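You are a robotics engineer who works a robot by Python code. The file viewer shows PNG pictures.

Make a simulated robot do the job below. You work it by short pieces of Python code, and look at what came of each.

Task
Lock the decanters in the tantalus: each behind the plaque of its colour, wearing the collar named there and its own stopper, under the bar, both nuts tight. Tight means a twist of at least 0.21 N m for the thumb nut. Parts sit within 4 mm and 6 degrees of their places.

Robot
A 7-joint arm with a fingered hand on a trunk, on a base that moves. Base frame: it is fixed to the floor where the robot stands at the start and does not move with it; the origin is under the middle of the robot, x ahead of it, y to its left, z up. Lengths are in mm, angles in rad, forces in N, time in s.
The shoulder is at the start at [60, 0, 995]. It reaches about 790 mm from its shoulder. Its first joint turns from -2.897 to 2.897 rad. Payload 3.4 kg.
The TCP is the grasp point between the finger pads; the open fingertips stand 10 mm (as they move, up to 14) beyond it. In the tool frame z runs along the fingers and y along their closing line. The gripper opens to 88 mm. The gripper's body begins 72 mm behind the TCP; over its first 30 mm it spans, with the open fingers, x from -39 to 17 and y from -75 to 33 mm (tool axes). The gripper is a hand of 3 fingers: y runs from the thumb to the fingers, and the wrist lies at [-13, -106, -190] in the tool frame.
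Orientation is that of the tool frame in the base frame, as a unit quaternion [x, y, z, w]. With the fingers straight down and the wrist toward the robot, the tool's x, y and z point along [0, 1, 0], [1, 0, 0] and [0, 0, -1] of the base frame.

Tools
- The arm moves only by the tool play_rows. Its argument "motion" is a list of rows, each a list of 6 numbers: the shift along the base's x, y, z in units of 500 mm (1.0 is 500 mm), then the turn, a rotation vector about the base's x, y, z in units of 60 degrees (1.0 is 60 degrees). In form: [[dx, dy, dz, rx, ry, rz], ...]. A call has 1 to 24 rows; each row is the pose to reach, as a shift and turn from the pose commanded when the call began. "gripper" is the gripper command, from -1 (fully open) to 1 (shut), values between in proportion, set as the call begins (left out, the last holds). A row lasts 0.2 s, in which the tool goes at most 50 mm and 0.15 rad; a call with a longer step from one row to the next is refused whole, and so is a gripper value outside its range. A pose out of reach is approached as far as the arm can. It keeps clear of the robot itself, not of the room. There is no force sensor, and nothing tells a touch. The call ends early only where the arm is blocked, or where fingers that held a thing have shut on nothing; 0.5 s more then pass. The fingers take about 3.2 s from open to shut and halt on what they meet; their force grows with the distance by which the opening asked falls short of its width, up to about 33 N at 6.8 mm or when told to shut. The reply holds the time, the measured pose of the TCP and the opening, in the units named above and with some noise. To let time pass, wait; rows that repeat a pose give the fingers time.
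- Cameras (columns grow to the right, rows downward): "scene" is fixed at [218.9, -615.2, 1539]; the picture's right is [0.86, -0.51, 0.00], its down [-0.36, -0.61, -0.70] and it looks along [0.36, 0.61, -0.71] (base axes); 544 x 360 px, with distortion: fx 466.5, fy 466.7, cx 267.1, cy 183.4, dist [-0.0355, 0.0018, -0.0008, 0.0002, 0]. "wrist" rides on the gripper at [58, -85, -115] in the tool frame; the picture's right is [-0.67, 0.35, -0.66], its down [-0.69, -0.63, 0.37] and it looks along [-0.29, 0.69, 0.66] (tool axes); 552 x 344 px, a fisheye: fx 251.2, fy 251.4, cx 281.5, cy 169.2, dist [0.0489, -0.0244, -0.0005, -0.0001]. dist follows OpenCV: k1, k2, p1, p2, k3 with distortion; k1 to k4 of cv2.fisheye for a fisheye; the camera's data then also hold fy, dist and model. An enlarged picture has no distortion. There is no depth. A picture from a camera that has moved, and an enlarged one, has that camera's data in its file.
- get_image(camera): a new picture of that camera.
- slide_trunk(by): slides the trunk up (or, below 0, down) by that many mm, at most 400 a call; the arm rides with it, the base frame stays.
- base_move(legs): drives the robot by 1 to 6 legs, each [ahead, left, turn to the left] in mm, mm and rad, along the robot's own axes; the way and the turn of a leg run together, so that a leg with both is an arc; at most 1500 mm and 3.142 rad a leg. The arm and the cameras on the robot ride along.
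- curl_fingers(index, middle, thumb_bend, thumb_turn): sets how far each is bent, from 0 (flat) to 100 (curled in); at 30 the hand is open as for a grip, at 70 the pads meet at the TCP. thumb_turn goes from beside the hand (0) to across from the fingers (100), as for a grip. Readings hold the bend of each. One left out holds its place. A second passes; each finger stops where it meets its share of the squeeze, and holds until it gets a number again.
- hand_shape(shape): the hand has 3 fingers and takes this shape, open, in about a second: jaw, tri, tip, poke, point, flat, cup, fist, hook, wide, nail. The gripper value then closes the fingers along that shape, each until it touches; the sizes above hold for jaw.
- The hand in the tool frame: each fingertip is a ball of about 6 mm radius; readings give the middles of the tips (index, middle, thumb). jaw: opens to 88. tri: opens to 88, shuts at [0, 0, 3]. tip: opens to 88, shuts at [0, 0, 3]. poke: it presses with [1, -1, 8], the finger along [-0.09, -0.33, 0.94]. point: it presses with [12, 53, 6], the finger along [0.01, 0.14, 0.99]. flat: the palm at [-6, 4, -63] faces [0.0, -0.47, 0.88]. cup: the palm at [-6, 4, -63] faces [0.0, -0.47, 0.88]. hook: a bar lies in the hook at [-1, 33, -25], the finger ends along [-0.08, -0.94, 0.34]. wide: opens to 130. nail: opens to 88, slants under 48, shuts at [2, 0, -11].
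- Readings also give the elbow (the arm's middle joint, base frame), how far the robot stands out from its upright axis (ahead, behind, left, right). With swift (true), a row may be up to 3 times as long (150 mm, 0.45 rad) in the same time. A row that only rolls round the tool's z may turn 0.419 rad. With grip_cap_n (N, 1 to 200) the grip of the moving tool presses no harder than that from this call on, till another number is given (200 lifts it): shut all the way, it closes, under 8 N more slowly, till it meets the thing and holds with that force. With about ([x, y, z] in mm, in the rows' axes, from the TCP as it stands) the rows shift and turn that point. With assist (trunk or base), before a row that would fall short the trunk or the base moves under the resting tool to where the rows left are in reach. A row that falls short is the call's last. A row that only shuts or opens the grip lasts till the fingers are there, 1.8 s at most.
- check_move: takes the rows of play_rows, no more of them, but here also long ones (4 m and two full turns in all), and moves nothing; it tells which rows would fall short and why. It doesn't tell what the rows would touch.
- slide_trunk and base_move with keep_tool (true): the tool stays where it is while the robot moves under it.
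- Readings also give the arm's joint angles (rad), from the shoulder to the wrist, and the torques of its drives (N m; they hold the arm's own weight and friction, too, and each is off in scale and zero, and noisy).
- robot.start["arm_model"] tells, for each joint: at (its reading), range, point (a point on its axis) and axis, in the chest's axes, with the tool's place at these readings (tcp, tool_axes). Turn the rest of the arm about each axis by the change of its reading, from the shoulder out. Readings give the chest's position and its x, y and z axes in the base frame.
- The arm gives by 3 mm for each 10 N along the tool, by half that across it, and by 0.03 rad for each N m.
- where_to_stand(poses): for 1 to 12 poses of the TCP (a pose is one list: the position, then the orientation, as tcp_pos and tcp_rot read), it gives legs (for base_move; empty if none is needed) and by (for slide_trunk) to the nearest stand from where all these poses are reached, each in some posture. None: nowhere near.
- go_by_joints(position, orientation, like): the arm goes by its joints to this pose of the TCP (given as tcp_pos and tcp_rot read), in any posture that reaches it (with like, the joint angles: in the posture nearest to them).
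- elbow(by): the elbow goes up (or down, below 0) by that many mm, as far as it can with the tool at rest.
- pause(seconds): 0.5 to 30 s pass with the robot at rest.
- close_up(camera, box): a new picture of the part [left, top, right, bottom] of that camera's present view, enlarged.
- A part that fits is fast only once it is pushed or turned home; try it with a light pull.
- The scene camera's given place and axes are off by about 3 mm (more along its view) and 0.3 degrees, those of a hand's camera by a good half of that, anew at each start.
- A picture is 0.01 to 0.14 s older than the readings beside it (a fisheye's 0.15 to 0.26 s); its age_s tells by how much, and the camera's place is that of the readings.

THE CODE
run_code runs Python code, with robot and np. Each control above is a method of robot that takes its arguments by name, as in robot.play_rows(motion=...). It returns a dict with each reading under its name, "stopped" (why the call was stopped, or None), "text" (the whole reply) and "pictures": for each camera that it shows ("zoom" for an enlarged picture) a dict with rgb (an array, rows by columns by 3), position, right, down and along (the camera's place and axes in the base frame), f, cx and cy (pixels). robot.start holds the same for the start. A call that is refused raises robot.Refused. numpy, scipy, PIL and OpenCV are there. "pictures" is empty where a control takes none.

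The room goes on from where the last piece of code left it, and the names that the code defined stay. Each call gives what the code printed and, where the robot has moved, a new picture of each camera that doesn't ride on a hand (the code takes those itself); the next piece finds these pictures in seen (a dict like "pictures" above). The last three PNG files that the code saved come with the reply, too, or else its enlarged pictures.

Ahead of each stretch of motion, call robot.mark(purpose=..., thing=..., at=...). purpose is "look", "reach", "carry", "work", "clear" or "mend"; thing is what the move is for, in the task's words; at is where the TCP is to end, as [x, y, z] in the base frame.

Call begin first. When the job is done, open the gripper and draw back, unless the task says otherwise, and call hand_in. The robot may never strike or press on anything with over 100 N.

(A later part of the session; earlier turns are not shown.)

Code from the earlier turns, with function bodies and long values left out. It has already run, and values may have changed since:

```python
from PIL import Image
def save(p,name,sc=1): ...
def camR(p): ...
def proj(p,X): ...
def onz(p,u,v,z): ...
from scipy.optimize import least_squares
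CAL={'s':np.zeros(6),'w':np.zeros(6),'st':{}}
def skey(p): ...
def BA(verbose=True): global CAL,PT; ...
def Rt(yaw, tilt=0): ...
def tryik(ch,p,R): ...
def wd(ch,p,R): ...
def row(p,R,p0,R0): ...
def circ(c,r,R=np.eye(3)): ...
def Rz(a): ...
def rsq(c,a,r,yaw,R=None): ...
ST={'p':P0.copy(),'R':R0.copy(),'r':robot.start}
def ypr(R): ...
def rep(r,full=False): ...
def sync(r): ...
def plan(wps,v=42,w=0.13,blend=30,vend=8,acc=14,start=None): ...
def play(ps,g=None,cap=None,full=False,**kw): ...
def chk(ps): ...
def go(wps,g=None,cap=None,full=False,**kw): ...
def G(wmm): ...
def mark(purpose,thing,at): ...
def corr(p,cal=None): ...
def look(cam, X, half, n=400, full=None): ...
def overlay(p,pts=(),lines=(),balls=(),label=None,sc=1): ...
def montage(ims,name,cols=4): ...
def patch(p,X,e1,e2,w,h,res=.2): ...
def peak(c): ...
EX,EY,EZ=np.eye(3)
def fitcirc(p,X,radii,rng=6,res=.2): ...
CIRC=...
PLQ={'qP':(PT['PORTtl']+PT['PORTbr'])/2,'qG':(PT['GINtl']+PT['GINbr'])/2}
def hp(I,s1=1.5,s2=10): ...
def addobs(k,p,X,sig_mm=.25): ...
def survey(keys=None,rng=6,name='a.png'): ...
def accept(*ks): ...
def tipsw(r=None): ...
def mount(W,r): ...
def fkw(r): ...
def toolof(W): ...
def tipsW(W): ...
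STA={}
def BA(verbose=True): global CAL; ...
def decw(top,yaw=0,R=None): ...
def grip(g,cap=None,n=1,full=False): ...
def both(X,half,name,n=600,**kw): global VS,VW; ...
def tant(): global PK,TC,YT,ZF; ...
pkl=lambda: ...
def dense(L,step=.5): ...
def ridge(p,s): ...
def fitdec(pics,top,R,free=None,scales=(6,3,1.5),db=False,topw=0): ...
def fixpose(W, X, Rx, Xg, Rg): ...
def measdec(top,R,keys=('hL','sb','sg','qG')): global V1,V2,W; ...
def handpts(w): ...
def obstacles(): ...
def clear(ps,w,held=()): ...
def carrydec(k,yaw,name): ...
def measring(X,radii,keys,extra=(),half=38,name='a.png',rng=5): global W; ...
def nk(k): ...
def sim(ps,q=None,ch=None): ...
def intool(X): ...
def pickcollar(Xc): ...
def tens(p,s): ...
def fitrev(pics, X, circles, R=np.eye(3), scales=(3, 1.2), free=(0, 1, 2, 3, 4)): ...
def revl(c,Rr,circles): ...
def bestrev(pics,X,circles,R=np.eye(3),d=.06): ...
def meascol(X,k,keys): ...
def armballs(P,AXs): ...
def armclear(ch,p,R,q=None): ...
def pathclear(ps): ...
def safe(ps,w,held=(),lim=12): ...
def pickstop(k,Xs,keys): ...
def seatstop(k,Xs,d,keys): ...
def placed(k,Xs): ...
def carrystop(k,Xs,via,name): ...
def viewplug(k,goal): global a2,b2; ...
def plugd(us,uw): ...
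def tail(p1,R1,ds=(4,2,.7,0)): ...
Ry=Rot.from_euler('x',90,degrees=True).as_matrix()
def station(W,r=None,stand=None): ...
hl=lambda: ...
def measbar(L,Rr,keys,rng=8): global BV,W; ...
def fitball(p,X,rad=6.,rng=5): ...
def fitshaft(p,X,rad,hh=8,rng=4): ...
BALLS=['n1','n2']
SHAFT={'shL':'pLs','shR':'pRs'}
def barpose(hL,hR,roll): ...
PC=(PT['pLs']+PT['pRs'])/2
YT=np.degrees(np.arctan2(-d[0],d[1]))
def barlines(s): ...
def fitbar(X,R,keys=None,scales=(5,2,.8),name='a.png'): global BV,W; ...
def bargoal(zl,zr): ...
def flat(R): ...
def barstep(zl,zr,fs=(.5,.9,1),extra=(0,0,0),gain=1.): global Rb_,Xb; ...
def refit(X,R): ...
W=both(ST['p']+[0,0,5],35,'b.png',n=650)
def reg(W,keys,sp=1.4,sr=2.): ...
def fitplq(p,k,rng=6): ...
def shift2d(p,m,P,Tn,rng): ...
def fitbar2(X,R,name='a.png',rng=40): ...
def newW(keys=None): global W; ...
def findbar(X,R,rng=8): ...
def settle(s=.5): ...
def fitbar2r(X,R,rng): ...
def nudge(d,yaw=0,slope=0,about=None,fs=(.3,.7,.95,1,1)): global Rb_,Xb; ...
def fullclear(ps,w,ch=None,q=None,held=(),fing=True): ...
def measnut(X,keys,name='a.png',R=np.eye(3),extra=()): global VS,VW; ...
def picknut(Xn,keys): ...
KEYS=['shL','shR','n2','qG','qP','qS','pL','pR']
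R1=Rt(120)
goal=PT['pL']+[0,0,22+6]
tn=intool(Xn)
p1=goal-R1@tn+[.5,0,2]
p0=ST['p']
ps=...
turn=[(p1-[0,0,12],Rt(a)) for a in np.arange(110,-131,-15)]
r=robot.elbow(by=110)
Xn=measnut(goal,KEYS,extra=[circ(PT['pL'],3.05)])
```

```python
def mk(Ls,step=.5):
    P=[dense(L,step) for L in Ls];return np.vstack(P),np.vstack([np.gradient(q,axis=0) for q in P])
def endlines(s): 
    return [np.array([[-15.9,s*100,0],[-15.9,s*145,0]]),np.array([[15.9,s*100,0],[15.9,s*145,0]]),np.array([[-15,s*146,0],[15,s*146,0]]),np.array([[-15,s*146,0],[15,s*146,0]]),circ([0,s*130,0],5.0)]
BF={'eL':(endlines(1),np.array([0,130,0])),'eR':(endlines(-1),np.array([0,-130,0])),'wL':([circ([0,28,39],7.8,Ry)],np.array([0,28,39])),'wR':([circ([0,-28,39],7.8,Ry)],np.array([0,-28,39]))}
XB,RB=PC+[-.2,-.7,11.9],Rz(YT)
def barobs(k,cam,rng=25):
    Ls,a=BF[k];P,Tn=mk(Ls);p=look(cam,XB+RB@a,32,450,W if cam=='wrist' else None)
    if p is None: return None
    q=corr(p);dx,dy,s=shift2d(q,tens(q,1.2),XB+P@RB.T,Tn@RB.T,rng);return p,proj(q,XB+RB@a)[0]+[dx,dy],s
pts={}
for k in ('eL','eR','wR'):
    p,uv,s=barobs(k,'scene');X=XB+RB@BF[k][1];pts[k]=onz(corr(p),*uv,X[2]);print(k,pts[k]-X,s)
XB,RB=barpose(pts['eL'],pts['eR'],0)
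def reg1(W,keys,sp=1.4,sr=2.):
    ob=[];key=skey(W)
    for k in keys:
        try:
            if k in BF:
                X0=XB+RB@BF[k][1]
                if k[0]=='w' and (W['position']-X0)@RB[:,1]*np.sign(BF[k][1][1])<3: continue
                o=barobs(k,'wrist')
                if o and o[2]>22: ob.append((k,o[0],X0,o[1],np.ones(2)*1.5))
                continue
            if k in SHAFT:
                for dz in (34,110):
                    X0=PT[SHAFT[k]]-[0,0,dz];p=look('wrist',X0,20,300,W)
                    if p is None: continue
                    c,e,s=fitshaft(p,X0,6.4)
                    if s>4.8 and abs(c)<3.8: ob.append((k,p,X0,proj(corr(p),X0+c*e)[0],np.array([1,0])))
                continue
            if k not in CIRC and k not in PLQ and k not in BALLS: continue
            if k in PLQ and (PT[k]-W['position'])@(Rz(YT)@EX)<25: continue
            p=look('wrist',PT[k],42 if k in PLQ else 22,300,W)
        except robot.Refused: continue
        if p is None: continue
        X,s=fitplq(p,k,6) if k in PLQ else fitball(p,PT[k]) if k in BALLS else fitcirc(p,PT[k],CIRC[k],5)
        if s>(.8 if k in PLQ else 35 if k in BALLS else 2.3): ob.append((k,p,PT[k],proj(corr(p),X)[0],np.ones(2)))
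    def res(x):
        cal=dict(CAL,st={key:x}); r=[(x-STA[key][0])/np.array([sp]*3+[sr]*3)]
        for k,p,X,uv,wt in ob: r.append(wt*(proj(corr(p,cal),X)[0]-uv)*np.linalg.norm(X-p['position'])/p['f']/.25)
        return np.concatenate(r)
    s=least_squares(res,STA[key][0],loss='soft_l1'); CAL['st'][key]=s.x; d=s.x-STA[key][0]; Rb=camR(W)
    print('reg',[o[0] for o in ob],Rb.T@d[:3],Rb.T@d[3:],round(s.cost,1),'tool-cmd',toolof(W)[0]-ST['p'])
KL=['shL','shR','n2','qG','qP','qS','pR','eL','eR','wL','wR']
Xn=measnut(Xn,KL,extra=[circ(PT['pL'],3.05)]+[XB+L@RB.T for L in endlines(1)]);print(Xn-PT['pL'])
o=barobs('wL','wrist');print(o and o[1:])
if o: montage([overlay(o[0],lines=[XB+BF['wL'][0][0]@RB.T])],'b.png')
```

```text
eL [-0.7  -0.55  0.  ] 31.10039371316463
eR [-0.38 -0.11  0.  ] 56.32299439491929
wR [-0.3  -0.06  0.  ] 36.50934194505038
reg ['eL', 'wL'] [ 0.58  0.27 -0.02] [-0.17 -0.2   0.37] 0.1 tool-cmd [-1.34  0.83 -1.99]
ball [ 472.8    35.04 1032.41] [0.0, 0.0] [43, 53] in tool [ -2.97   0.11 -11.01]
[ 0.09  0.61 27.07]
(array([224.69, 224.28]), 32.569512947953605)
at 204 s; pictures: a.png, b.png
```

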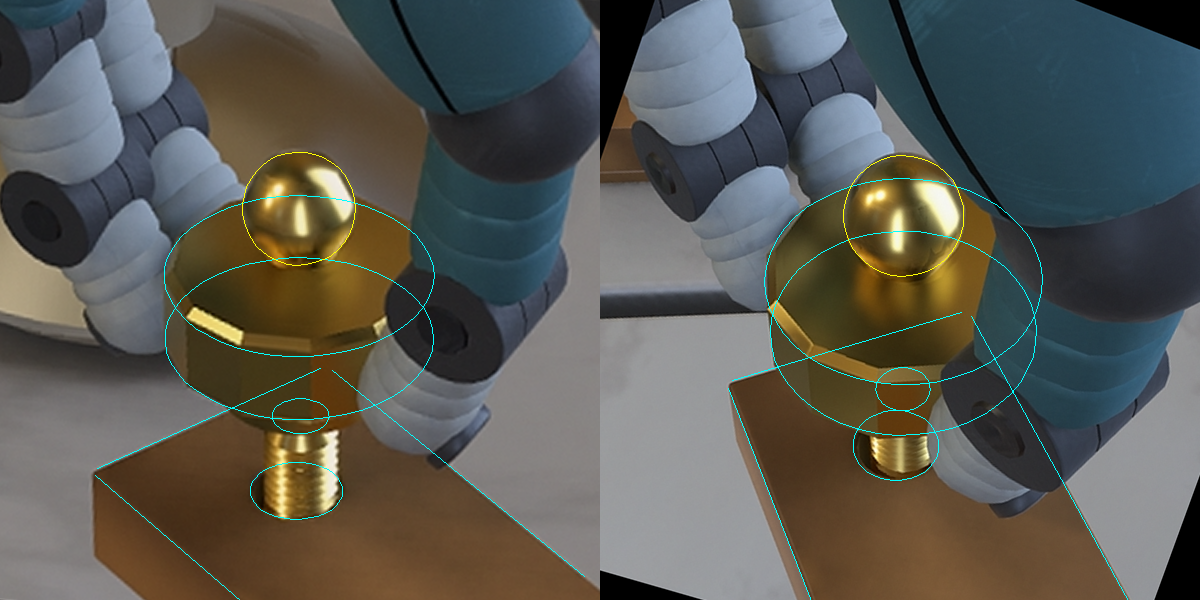

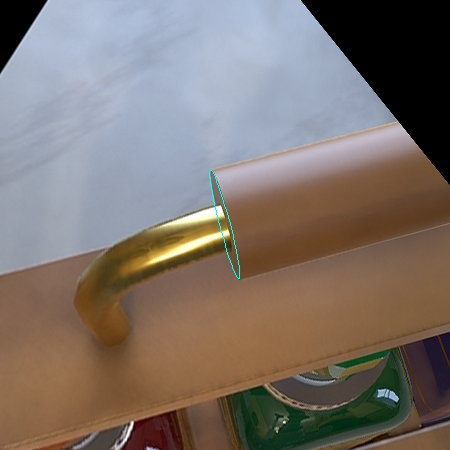

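```python
import inspect
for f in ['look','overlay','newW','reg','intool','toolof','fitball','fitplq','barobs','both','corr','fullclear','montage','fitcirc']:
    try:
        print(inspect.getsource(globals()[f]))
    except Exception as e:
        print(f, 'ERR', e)
print(KL); print({k:np.round(v,1) for k,v in PT.items()})
Xn=measnut(Xn,KL,extra=[circ(PT['pL'],4,np.eye(3))])
print(Xn-PT['pL'])
```

```text
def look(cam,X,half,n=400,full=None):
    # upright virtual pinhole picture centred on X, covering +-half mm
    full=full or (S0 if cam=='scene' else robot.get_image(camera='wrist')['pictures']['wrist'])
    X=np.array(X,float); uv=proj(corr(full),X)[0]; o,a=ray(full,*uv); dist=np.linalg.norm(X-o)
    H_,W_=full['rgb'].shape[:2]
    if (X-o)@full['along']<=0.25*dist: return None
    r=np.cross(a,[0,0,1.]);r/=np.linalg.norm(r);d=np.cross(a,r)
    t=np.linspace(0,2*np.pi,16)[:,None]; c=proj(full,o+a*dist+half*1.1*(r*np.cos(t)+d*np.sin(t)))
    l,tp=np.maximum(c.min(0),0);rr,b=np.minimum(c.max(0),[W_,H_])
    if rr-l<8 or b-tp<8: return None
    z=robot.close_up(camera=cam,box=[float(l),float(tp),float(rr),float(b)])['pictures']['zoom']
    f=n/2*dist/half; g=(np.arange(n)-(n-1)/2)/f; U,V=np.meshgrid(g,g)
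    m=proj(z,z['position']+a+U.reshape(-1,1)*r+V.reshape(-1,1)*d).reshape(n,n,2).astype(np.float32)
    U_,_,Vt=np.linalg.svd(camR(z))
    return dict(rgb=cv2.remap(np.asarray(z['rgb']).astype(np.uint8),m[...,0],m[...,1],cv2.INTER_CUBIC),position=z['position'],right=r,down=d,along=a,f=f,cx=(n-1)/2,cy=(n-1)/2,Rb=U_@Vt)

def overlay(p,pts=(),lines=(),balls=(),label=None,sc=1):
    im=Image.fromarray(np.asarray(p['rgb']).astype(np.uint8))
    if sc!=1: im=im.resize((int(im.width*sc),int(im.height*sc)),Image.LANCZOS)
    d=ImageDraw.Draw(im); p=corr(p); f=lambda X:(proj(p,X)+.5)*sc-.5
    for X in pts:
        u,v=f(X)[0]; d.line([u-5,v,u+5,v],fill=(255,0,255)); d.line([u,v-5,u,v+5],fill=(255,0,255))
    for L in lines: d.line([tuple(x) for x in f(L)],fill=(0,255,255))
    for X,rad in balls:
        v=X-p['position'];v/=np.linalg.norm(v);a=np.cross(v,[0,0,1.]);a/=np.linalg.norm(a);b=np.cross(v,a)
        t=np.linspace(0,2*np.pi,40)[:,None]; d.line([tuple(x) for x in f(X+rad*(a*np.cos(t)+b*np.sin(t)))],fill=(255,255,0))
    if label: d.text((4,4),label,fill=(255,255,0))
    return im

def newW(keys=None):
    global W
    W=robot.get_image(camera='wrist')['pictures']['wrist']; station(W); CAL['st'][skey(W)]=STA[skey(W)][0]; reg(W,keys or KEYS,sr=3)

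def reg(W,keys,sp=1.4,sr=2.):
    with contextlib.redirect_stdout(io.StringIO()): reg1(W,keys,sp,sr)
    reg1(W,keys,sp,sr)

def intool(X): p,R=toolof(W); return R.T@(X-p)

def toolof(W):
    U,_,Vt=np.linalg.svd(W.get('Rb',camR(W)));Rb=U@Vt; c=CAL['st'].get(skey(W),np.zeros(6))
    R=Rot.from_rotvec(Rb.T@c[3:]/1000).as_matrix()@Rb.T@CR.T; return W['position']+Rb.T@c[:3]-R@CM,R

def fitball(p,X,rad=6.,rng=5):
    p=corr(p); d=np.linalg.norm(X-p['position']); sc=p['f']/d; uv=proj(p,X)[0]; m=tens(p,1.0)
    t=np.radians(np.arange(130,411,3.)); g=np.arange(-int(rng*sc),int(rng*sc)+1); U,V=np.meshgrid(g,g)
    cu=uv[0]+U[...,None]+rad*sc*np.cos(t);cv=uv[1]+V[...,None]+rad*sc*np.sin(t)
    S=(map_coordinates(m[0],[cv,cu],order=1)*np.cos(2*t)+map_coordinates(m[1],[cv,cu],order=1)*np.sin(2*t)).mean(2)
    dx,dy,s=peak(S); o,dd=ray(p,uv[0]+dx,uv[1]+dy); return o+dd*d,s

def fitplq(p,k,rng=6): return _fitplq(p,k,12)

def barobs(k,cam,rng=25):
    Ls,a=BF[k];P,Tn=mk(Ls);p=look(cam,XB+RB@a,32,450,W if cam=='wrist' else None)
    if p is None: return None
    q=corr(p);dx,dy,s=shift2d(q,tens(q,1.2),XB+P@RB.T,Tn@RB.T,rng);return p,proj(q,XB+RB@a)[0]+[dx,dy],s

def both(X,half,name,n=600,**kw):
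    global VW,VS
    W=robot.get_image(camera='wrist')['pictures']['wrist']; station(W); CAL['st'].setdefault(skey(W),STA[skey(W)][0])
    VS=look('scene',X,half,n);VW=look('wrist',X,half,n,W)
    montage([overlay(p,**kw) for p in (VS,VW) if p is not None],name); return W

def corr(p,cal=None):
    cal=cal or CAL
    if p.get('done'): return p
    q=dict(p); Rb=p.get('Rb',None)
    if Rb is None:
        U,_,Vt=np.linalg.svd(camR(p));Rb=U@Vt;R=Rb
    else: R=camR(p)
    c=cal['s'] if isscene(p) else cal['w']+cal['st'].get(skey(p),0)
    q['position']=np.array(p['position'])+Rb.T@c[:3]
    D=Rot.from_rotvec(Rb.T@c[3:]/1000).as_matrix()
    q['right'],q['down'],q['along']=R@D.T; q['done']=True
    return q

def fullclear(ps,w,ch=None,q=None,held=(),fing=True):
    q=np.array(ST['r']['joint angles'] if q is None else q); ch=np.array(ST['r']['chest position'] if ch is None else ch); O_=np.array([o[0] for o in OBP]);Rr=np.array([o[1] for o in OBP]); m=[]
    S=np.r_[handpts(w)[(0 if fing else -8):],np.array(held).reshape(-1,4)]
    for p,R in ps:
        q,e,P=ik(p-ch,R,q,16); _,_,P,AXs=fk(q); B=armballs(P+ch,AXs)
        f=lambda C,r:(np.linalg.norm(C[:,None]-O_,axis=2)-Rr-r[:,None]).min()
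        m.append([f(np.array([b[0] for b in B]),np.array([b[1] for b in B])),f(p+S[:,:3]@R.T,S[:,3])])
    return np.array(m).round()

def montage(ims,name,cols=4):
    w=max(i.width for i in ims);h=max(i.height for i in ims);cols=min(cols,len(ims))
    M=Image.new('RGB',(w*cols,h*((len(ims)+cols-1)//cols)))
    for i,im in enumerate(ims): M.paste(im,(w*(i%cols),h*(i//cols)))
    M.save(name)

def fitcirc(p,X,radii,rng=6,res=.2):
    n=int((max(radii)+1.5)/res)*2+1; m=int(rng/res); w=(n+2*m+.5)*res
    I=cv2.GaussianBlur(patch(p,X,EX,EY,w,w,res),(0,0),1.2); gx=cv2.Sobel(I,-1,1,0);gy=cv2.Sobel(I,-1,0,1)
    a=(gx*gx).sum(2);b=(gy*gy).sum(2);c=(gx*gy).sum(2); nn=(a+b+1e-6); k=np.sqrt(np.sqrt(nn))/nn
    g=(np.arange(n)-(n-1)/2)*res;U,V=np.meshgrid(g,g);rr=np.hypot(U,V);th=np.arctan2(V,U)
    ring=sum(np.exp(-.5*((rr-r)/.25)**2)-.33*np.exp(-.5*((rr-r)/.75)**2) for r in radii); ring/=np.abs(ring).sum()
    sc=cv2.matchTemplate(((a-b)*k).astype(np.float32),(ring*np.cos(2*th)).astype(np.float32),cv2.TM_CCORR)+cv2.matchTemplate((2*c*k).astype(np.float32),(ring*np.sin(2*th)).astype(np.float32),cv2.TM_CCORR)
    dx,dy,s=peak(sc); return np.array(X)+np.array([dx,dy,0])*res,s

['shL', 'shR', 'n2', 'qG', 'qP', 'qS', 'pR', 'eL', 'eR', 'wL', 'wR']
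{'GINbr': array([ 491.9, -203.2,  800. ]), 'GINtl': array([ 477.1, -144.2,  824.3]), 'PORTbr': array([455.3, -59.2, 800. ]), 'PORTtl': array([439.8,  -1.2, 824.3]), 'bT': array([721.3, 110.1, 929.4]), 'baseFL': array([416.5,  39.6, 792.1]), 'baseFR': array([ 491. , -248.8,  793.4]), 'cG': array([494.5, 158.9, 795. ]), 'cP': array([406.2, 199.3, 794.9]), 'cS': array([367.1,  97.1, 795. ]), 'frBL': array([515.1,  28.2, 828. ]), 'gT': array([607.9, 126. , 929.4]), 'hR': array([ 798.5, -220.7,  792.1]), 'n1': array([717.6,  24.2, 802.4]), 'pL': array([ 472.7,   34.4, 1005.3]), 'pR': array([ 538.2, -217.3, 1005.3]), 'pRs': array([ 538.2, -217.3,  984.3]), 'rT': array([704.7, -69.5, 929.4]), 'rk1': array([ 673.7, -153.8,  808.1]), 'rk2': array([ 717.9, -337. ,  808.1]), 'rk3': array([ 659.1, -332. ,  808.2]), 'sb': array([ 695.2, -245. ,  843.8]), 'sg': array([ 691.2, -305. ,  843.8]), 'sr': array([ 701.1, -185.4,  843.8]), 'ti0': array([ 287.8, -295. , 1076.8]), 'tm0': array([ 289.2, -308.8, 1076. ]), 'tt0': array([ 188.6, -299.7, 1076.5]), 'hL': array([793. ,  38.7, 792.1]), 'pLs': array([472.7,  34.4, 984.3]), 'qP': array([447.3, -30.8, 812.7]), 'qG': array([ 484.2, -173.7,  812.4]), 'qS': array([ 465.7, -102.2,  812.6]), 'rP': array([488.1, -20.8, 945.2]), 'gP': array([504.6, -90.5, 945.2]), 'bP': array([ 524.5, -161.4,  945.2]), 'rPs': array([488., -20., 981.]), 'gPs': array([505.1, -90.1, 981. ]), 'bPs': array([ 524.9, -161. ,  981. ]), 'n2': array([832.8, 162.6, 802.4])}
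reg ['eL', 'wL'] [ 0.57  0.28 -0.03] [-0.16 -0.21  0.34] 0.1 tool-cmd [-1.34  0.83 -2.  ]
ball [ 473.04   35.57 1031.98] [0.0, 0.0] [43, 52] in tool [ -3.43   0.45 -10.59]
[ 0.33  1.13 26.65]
at 204 s; pictures: a.png
```

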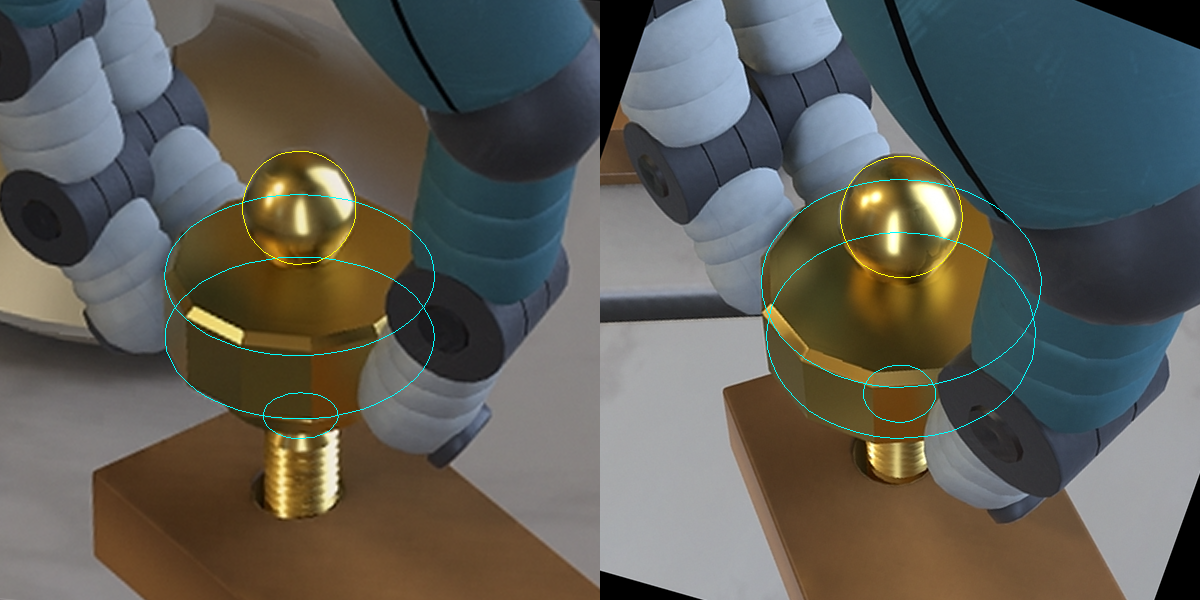

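```python
tgt=ST['p']+[-0.1,-0.4,-7.5]
mark('carry','thumb nut',tgt)
play(plan([(tgt,None)],v=3,acc=2,vend=.5))
Xn=measnut(Xn+[0,-.8,-7.],KL,extra=[circ(PT['pL'],4,np.eye(3))])
print(Xn-PT['pL'], ST['r']['fingertips'],ST['r']['joint torques'])
```

```text
t 205.2 p [ 470.1   32.  1014.9] err [-1.45 -0.22 -0.99] ypr [119.66   0.28  -0.16] w 21.5 stop None q [0.578, 0.195, 0.705, 1.859, 0.469, 1.414, -2.096] chest [104.5, -78.0, 1054.7]
reg ['eL', 'wL'] [-0.13  1.01  0.53] [0.6  0.13 0.34] 0.3 tool-cmd [-1.51  0.78 -0.43]
ball [ 472.81   34.06 1026.9 ] [0.2, 0.2] [49, 54] in tool [ -2.95  -0.48 -11.44]
[ 0.09 -0.37 21.56] [[5.5, 15.0, 3.4], [-8.9, 16.3, 3.4], [-0.3, -19.6, 1.6]] [0.01, -4.27, 0.31, -4.22, 0.11, 0.12, 0.07]
at 205 s; pictures: scene, a.png
```

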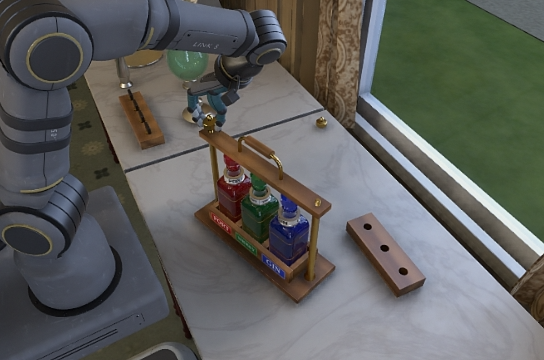

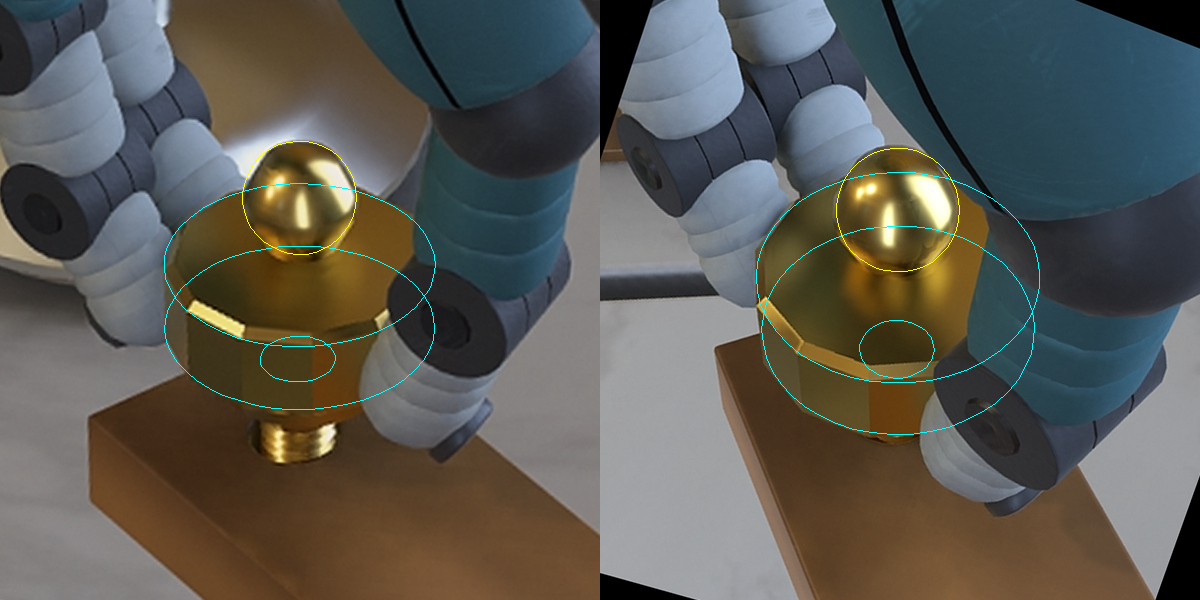

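```python
tgt=ST['p']+[0,0,-3.]
mark('carry','thumb nut',tgt)
play([(tgt+[0,0,d],ST['R']) for d in (1.8,.7,.15,0)])
Xn=measnut(Xn+[0,0,-2.],KL,extra=[circ(PT['pL'],4,np.eye(3))])
print(Xn-PT['pL'], ST['r']['fingertips'],ST['r']['joint torques'])
```

```text
t 206.3 p [ 470.5   32.9 1011.8] err [-1.05  0.68 -1.09] ypr [119.66   0.28  -0.16] w 21.1 stop None q [0.576, 0.199, 0.705, 1.868, 0.468, 1.403, -2.101] chest [104.5, -77.9, 1054.7]
reg ['eL', 'wL'] [-0.42  1.06  0.19] [0.69 0.14 0.  ] 0.4 tool-cmd [-1.39  0.92 -1.13]
ball [ 472.79   34.47 1023.25] [0.0, 0.0] [50, 53] in tool [ -2.95  -0.18 -11.49]
[ 0.07  0.04 17.91] [[5.1, 16.2, 3.2], [-9.4, 16.7, 3.6], [-0.9, -18.2, 1.4]] [0.78, -4.3, 0.11, -3.64, -0.04, 0.25, 0.06]
at 206 s; pictures: scene, a.png
```

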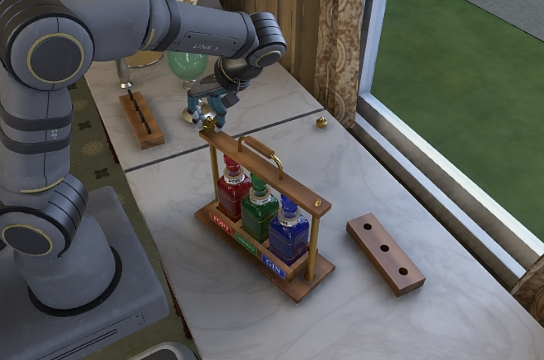

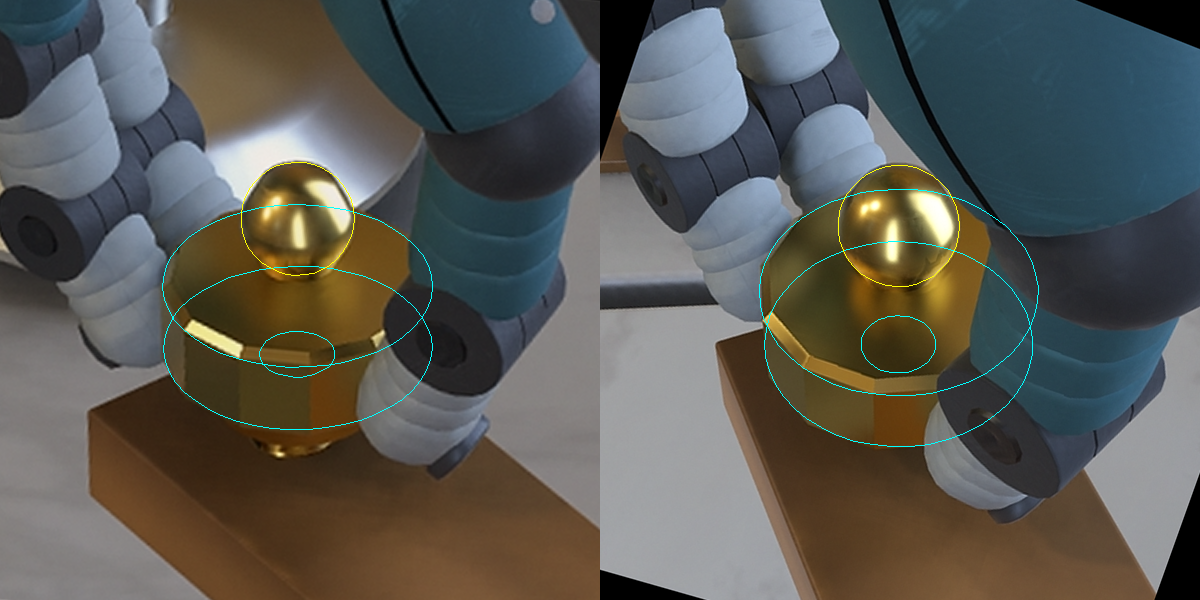

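```python
tgt=ST['p']+[0,0,-2.]
mark('carry','thumb nut',tgt)
play([(tgt+[0,0,d],ST['R']) for d in (1.1,.4,.1,0)])
Xn=measnut(Xn+[0,0,-1.],KL,extra=[circ(PT['pL'],4,np.eye(3))])
print(Xn-PT['pL'], ST['r']['fingertips'],ST['r']['joint torques'])
```

```text
t 207.2 p [ 470.4   32.6 1010.4] err [-1.15  0.38 -0.49] ypr [119.66   0.28  -0.16] w 21.1 stop None q [0.574, 0.202, 0.705, 1.868, 0.466, 1.4, -2.101] chest [106.1, -77.5, 1055.9]
reg ['eL', 'wL'] [0.13 0.25 0.02] [-0.4   0.18  0.96] 0.1 tool-cmd [-1.28  0.9  -0.26]
ball [ 472.78   34.46 1023.08] [0.0, 0.0] [53, 48] in tool [ -2.85  -0.11 -12.45]
[ 0.06  0.02 17.74] [[5.1, 16.2, 3.2], [-9.4, 16.7, 3.6], [-0.9, -18.2, 1.4]] [0.93, -4.37, -0.05, -2.74, -0.15, 0.03, 0.01]
at 207 s; pictures: scene, a.png
```

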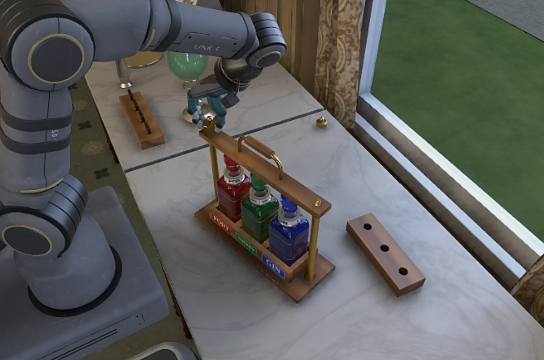

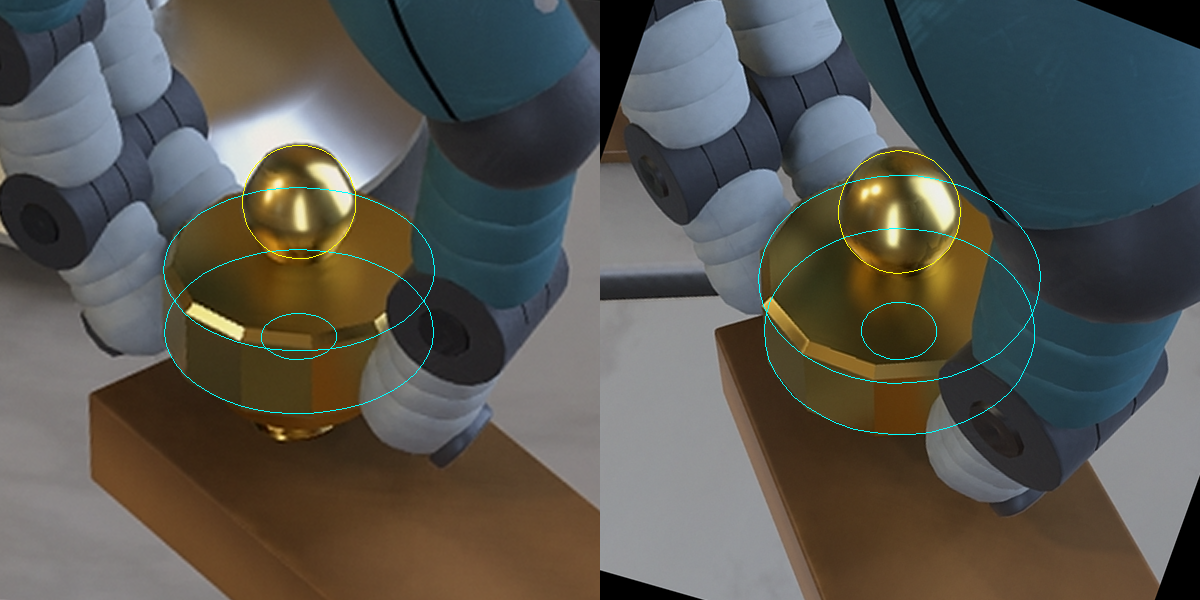

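```python
def yawof(R): return np.degrees(np.arctan2(R[1,1],R[0,1]))
def stroke(c,n,y0,y1,dz=0,step=8.3,dc=(0,0),a0=3.,a1=2.):
    # turn the tool about the vertical through c (command frame; c z = TCP z), nut at tool xy n
    T=abs(y1-y0)
    for N in range(1,200):
        k=np.arange(N); st=np.minimum(step,np.minimum(a0*(k+1),a1+a0*(N-1-k)))
        if st.sum()>=T: break
    s=np.cumsum(st)/st.sum(); out=[]
    for f in s:
        R=Rt(y0+(y1-y0)*f); out.append((c+f*np.r_[dc,dz]-R@np.r_[n,0],R))
    return out
nT=np.array([-2.6,-.2]); cC=ST['p']+ST['R']@np.r_[nT,0]; print(cC,cC-PT['pL'],yawof(ST['R']))
ps=stroke(cC,nT,120,-135,-2)
print(len(ps),chk(ps)); print(fullclear(ps,25,fing=False).T)
```

```text
[ 473.9    33.35 1010.89] [ 1.18 -1.09  5.55] 119.99999999999999
33 would fall short: row 17, 18, 19, 20, 21, 22 (row 17: joint 6, 7 at its end (1 is at the shoulder); short by 1.0 mm and 1.134 rad; another posture of the arm reaches the last pose; with assist the robot looks for a place from which the rows are in reach)
[[ 69.  67.  66.  65.  66.  67.  70.  74.  78.  83.  89.  95. 101. 106. 108. 108. 108. 108. 108. 108. 108. 107. 107. 107. 107. 107. 107. 107. 107. 107. 107.
  107. 107.]
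 [ 57.  55.  54.  53.  53.  55.  57.  60.  63.  66.  69.  70.  70.  70.  70.  70.  70.  70.  70.  69.  69.  69.  69.  69.  69.  69.  69.  69.  69.  69.  69.
   69.  69.]]
at 207 s; pictures: scene
```

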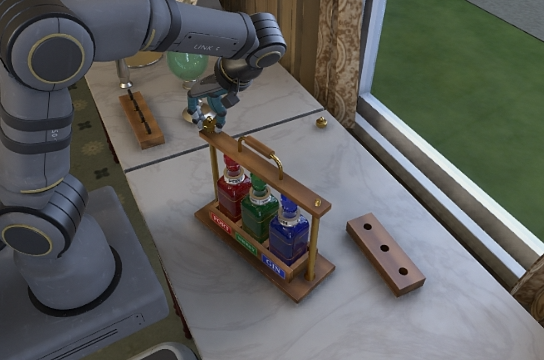

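```python
def zrows(ps,p0,R0):
    y=np.unwrap(np.radians([yawof(R0)]+[yawof(R) for p,R in ps]))
    return [[float(x) for x in np.r_[(p-p0)/500,0,0,(y[i+1]-y[0])/np.radians(60)]] for i,(p,R) in enumerate(ps)]
def zchk(ps):
    rs=zrows(ps,ST['p'],ST['R']); idx=np.unique(np.linspace(0,len(ps)-1,min(24,len(ps))).round().astype(int))
    return robot.check_move(motion=[rs[i] for i in idx])['text'].split('\n')[0]
def zplay(ps,g=None,cap=None):
    for i in range(0,len(ps),24):
        c=ps[i:i+24]; a=dict(motion=zrows(c,ST['p'],ST['R']))
        if i==0 and g is not None: a['gripper']=float(g)
        if i==0 and cap is not None: a['grip_cap_n']=cap
        r=robot.play_rows(**a); ST['p'],ST['R']=np.array(c[-1][0],float),c[-1][1]; rep(r); print(r['fingertips'],r['joint torques'])
        if r['stopped']: raise RuntimeError('stopped')
    return r
t=zchk(ps); print(t)
ps=stroke(cC,nT,120,0,-.7,step=7); t=zchk(ps); print(len(ps),t)
if 'short' not in t:
    mark('work','thumb nut',ps[-1][0]); zplay(ps+[ps[-1]])
    Xn=measnut(Xn+[0,0,-.7],KL,extra=[circ(PT['pL'],4,np.eye(3))]); print(Xn-PT['pL'])
```

```text
every row is in reach
19 every row is in reach
t 212.2 p [ 474.1   36.1 1009.4] err [-0.    0.15 -0.79] ypr [-0.16  0.    0.  ] w 21.8 stop None q [0.475, -0.572, 0.761, 2.424, 0.372, 0.543, 0.066] chest [105.9, -77.0, 1056.0]
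[[5.1, 16.2, 3.2], [-8.8, 15.7, 2.8], [0.0, -18.8, 2.9]] [0.81, 0.43, -2.02, -2.56, -0.26, 0.21, 0.04]
reg ['shL', 'shR', 'n2', 'eR', 'wL'] [-1.89 -0.92  0.1 ] [ 0.99 -1.45 15.17] 21.8 tool-cmd [-0.9   0.4  -0.42]
ball [ 472.78   34.49 1022.61] [0.1, 0.1] [51, 41] in tool [ -1.84  -0.42 -12.84]
[ 0.06  0.05 17.27]
at 212 s; pictures: scene, a.png
```

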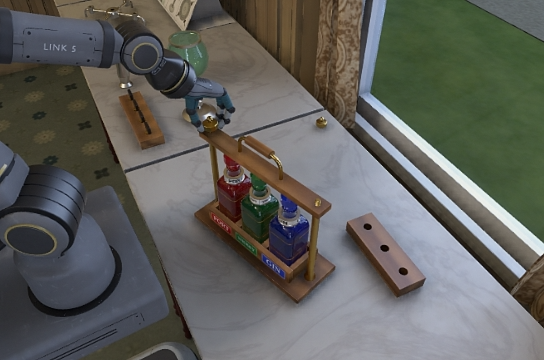

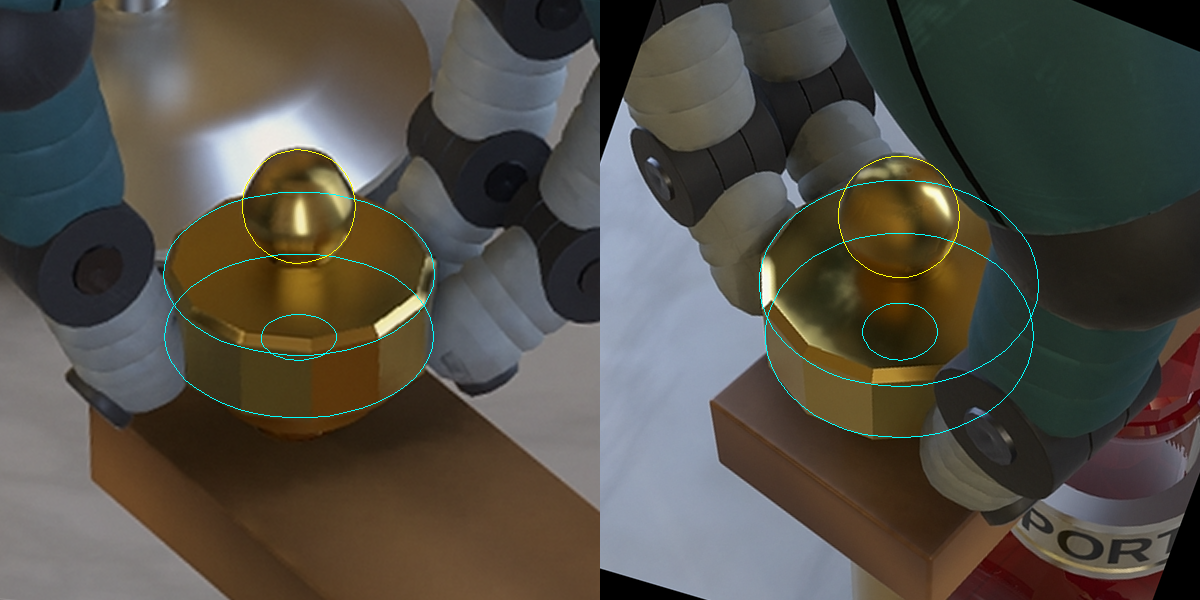

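```python
cC=ST['p']+ST['R']@np.r_[nT,0]
nT=np.array([-2.2,-.3]); cC=ST['p']+ST['R']@np.r_[nT,0]; print(cC-PT['pL'],ST['r']['elbow'])
ps=stroke(cC,nT,0,-140,-.4,step=7); print(len(ps),zchk(ps)); print(sim(ps)[::3].round(2))
Image.fromarray(np.asarray(seen['scene']['rgb']).astype(np.uint8)).resize((1088,720),Image.LANCZOS).save('a.png')
```

```text
[ 1.08 -0.69  4.85] [71.5, -2.2, 1289.3]
22 every row is in reach
[[   0.51   -0.6     0.81    2.42    0.37    0.55    0.13    0.     67.71    6.56 1284.69]
 [   0.75   -0.75    1.06    2.35    0.34    0.71    0.53    0.     65.22   57.27 1257.81]
 [   0.94   -0.87    1.22    2.22    0.32    0.92    0.89    0.     79.03   96.33 1232.91]
 [   1.11   -0.92    1.34    2.07    0.29    1.15    1.22    0.    106.45  118.23 1221.15]
 [   1.29   -0.91    1.46    1.92    0.27    1.38    1.53    0.    141.95  128.03 1218.38]
 [   1.47   -0.9     1.57    1.77    0.28    1.6     1.82    0.    180.07  129.37 1218.01]
 [   1.64   -0.88    1.67    1.66    0.34    1.78    2.1     0.    215.81  123.29 1218.77]
 [   1.75   -0.85    1.74    1.6     0.38    1.88    2.31    0.    236.38  113.43 1223.05]]
at 212 s; pictures: scene, a.png
```

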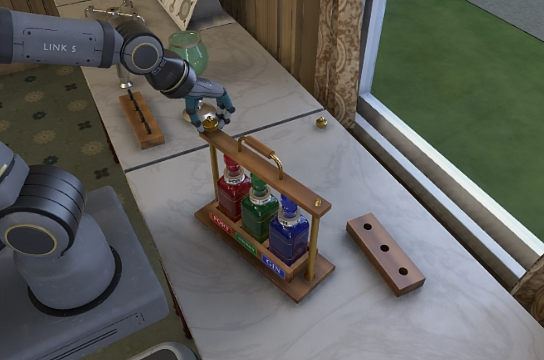

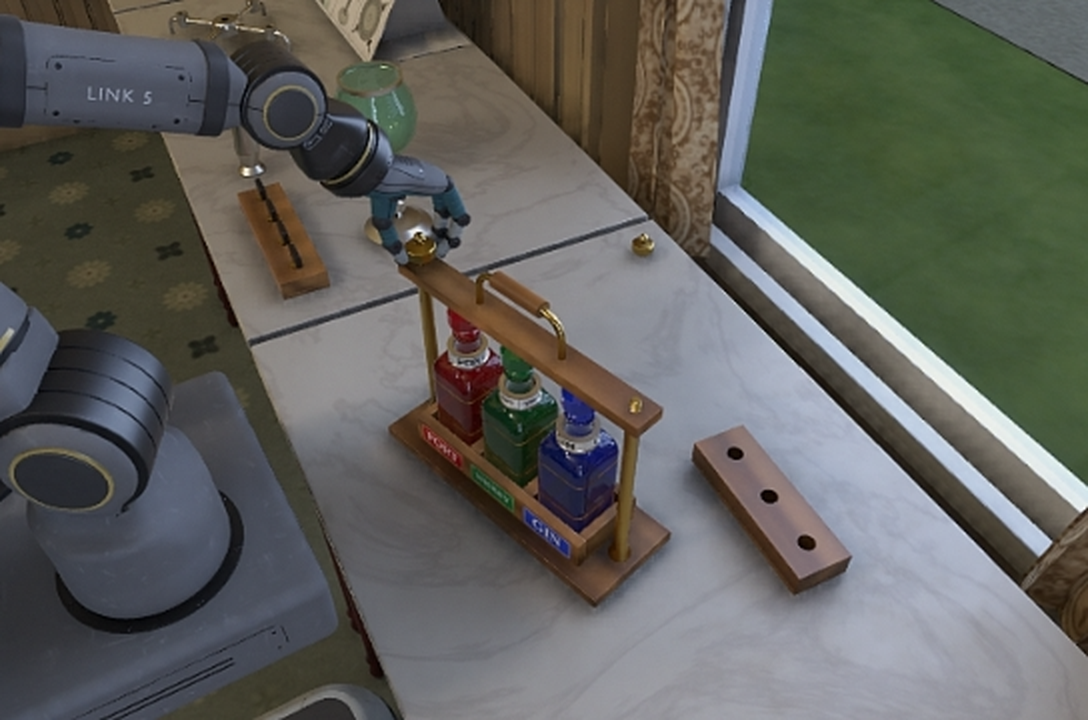

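```python
mark('work','thumb nut',ps[-1][0]); zplay(ps+[ps[-1]])
KL2=['eL','wL','eR','wR','qP','qS','qG','pR']
Xn=measnut(Xn+[0,0,-.6],KL2,extra=[circ(PT['pL'],4,np.eye(3))]); print(Xn-PT['pL'],ST['r']['elbow'])
```

```text
t 217.8 p [ 474.    30.9 1010.2] err [-0.99 -0.97  0.41] ypr [-140.41    0.36   -0.04] w 20.0 stop None q [1.765, -0.815, 1.772, 1.599, 0.361, 1.869, 2.344] chest [105.7, -76.8, 1054.7]
[[5.6, 14.5, 3.5], [-8.8, 15.7, 2.8], [0.0, -18.8, 2.9]] [0.4, 5.36, -3.62, -2.39, -0.05, 0.09, 0.02]
reg ['wL'] [-0.81  0.87 -0.3 ] [ 0.43  0.22 -0.63] 0.4 tool-cmd [-1.19  0.2  -0.53]
ball [ 472.53   34.32 1021.4 ] [0.2, 0.2] [20, 39] in tool [ -2.53  -0.5  -12.15]
[-0.19 -0.12 16.06] [238.2, 103.6, 1228.5]
at 218 s; pictures: scene, a.png
```

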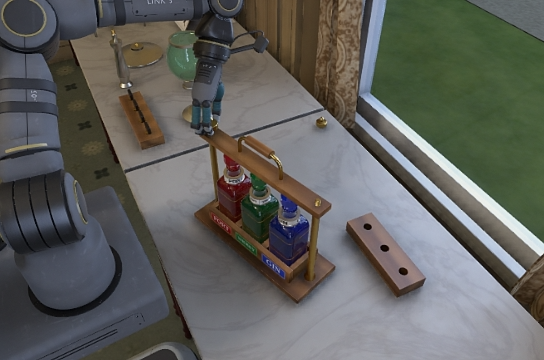

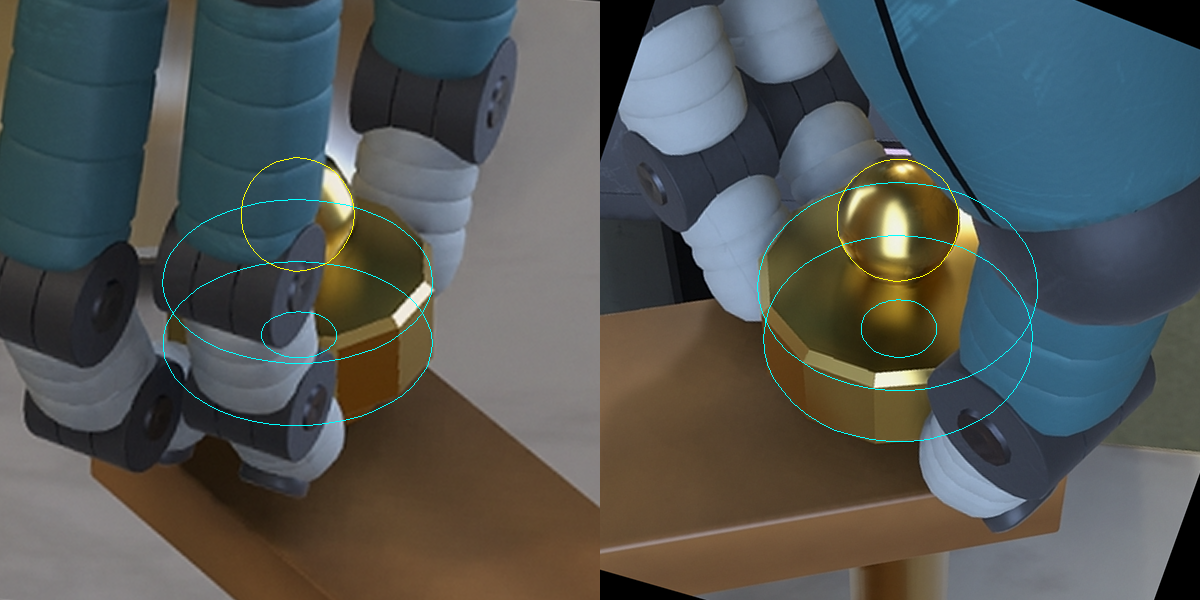

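```python
def windback(c,n,y1,step=13.):
    # open fingers: roll back about the stud; shifts only in the slow rows at both ends
    y0=ST['yaw']; T=y1-y0; ends=np.array([2.5,5.5,8.3]); m=int(np.ceil((abs(T)-2*ends.sum()-1)/step))
    st=np.r_[ends,[(abs(T)-2*ends.sum()-1)/m]*m,ends[::-1],1]*np.sign(T); ys=y0+np.cumsum(st)
    p0=ST['p']; p1=c-Rt(y1)@np.r_[n,0]
    P=[p0+(c-p0)*f for f in (.45,.85,1)]+[c]*m+[c+(p1-c)*f for f in (.4,.75,.95,1)]
    return [(np.array(p),Rt(y)) for p,y in zip(P,ys)]
ST['yaw']=-140; nT=np.array([-1.8,-.4])
cC=np.r_[PT['pL'][:2]+[1.1,-.7],1013.3]
ps=windback(cC,nT,100); t=zchk(ps); print(len(ps),t); assert 'short' not in t
mark('work','thumb nut',ps[-1][0])
grip(G(46)); print(ST['r']['fingertips'])
zplay(ps+[ps[-1]]); ST['yaw']=100
Xn=measnut(Xn,KL,extra=[circ(PT['pL'],4,np.eye(3))]); print(Xn-PT['pL'],ST['r']['elbow'],intool(PT['pL']+[0,0,16.1]))
```

```text
23 every row is in reach
t 219.2 p [ 474.5   31.3 1010. ] err [-0.49 -0.57  0.21] ypr [-140.16    0.26    0.01] w 45.0 stop None q [1.765, -0.82, 1.772, 1.599, 0.361, 1.868, 2.34] chest [106.1, -76.7, 1054.6]
[[5.2, 29.2, 3.4], [-8.6, 29.1, 2.8], [-0.9, -30.1, 3.3]]
t 224.2 p [ 469.    32.9 1012. ] err [-2.97 -0.92 -1.3 ] ypr [99.64  0.36 -0.2 ] w 45.2 stop None q [-0.846, 0.047, -0.833, 2.011, 0.698, 1.292, -1.995] chest [106.0, -77.1, 1054.7]
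[[5.2, 29.2, 3.4], [-8.6, 29.1, 2.8], [-0.9, -30.1, 3.3]] [0.43, -3.31, -0.57, -4.04, 0.39, 0.23, 0.05]
reg ['shL', 'n2'] [-0.36 -0.03  0.35] [ 0.15 -0.41 -0.96] 0.1 tool-cmd [-2.28 -0.74 -0.79]
ball [ 472.76   34.48 1022.15] [0.0, 0.0] [51, 50] in tool [-3.26  0.82 -9.63]
[ 0.04  0.04 16.81] [207.1, -71.2, 1315.4] [-3.22  0.79 -8.92]
at 224 s; pictures: scene, a.png
```

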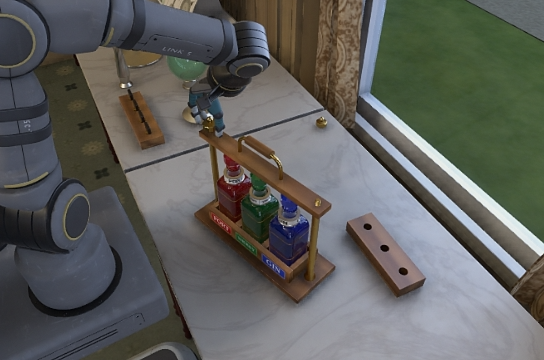

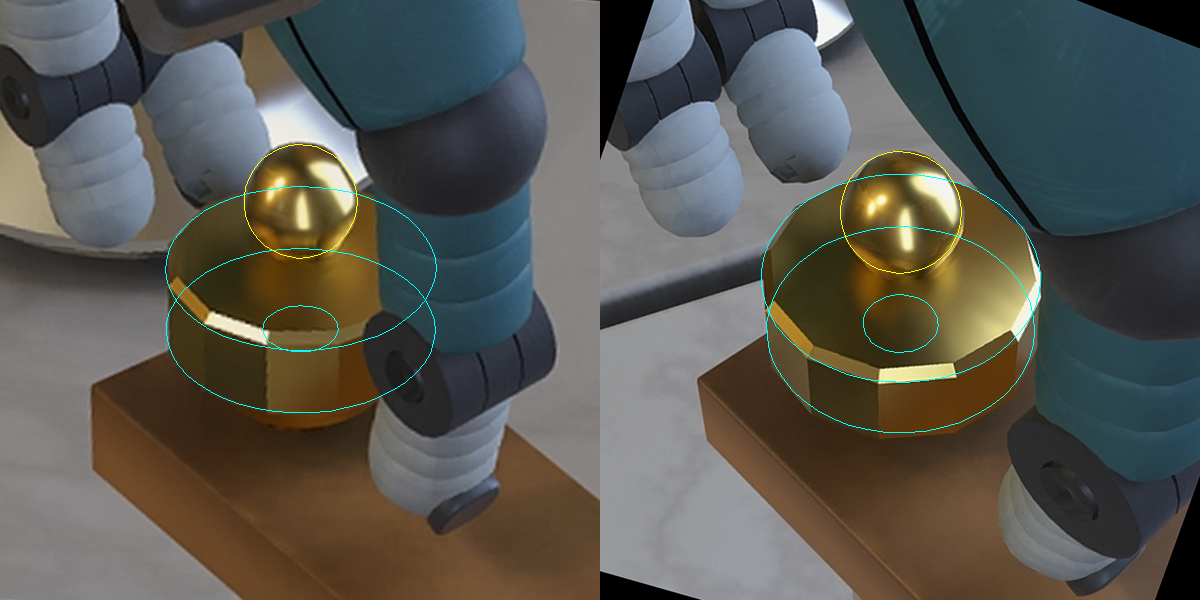

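```python
for ya,yb in ((160,-170),(160,-155),(160,-140),(130,-170),(190,-140)):
    a=stroke(cC,nT,100,ya); b=stroke(cC,nT,ya,yb,-1.1)
    ps=a[1::3]+[a[-1]]+b[2::3]+[b[-1]]
    print(ya,yb,len(ps),zchk(ps))
print(sim(stroke(cC,nT,100,160)+stroke(cC,nT,160,-170))[::3].round(2))
print(robot.start['arm_model'])
```

```text
160 -170 19 every row is in reach
160 -155 18 every row is in reach
160 -140 18 every row is in reach
130 -170 17 every row is in reach
190 -140 20 would fall short: row 14 (row 14: the arm would meet the robot's body; short by 0.0 mm and 0.279 rad; another posture of the arm reaches the last pose; with assist the robot looks for a place from which the rows are in reach)
[[  -0.83    0.08   -0.83    1.99    0.71    1.34   -2.05    0.    215.06  -62.01 1312.69]
 [  -0.75    0.23   -0.74    1.83    0.68    1.56   -2.33    0.    244.97  -36.97 1302.46]
 [  -0.59    0.32   -0.52    1.69    0.53    1.71   -2.57    0.    268.43  -29.43 1292.39]
 [  -0.41    0.34   -0.25    1.62    0.38    1.76   -2.68    0.    279.67  -37.81 1288.82]
 [  -0.24    0.27   -0.12    1.71    0.47    1.65   -2.45    0.    268.18  -56.42 1296.36]
 [  -0.17    0.15   -0.12    1.87    0.6     1.45   -2.18    0.    238.64  -69.   1307.46]
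 [  -0.16   -0.01   -0.14    2.06    0.7     1.21   -1.9     0.    198.91  -77.02 1315.64]
 [  -0.15   -0.18   -0.11    2.23    0.72    0.93   -1.55    0.    154.32  -83.19 1317.25]
 [  -0.1    -0.34    0.02    2.37    0.64    0.66   -1.06    0.    113.92  -81.79 1312.19]
 [   0.13   -0.45    0.36    2.44    0.41    0.51   -0.37    0.     84.6   -54.64 1303.39]
 [   0.48   -0.59    0.8     2.41    0.26    0.57    0.29    0.     67.72    2.29 1284.84]
 [   0.78   -0.75    1.1     2.29    0.23    0.79    0.76    0.     70.32   60.57 1256.66]
 [   1.01   -0.85    1.29    2.13    0.23    1.06    1.14    0.     94.74  101.09 1233.82]
 [   1.24   -0.89    1.44    1.94    0.24    1.34    1.49    0.    134.21  122.42 1222.48]
 [   1.46   -0.9     1.56    1.77    0.28    1.61    1.81    0.    179.37  128.43 1217.84]
 [   1.67   -0.88    1.67    1.63    0.35    1.83    2.15    0.    221.52  121.33 1217.96]
 [   1.85   -0.85    1.76    1.56    0.48    1.98    2.52    0.    253.5   105.96 1222.03]
 [   1.93   -0.81    1.82    1.55    0.56    2.01    2.76    3.92  265.87   92.35 1229.37]]
{'at': [1.07879, -0.10175, -0.24086, 1.74236, 0.61383, 1.36031, -1.41005], 'range': [[-2.86234, 2.86234], [-1.46608, 2.05949], [-2.56563, 2.56563], [0.03491, 2.56563], [-2.86234, 2.86234], [-2.00713, 2.00713], [-3.00197, 3.00197]], 'point': [[60.7, -0.1, -153.2], [60.8, -0.1, 0.3], [57.1, 6.8, 78.0], [56.9, -9.9, 262.7], [81.7, -108.5, 289.6], [134.6, -312.4, 274.2], [176.7, -312.4, 218.2]], 'axis': [[-0.0008, 0.0001, -1.0], [0.8814, 0.4723, -0.0006], [-0.0472, 0.0893, 0.9949], [0.9681, 0.2495, 0.0235], [0.2506, -0.9653, -0.0731], [0.7888, 0.1598, 0.5935], [0.6012, 0.0002, -0.7991]], 'slides': [False, False, False, False, False, False, False], 'tcp': [240.4, -299.7, 84.3], 'tool_axes': [[0.0001, 1.0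, 0.0003], [1.0, -0.0001, -0.0008], [-0.0008, 0.0003, -1.0]]}
at 224 s; pictures: scene
```

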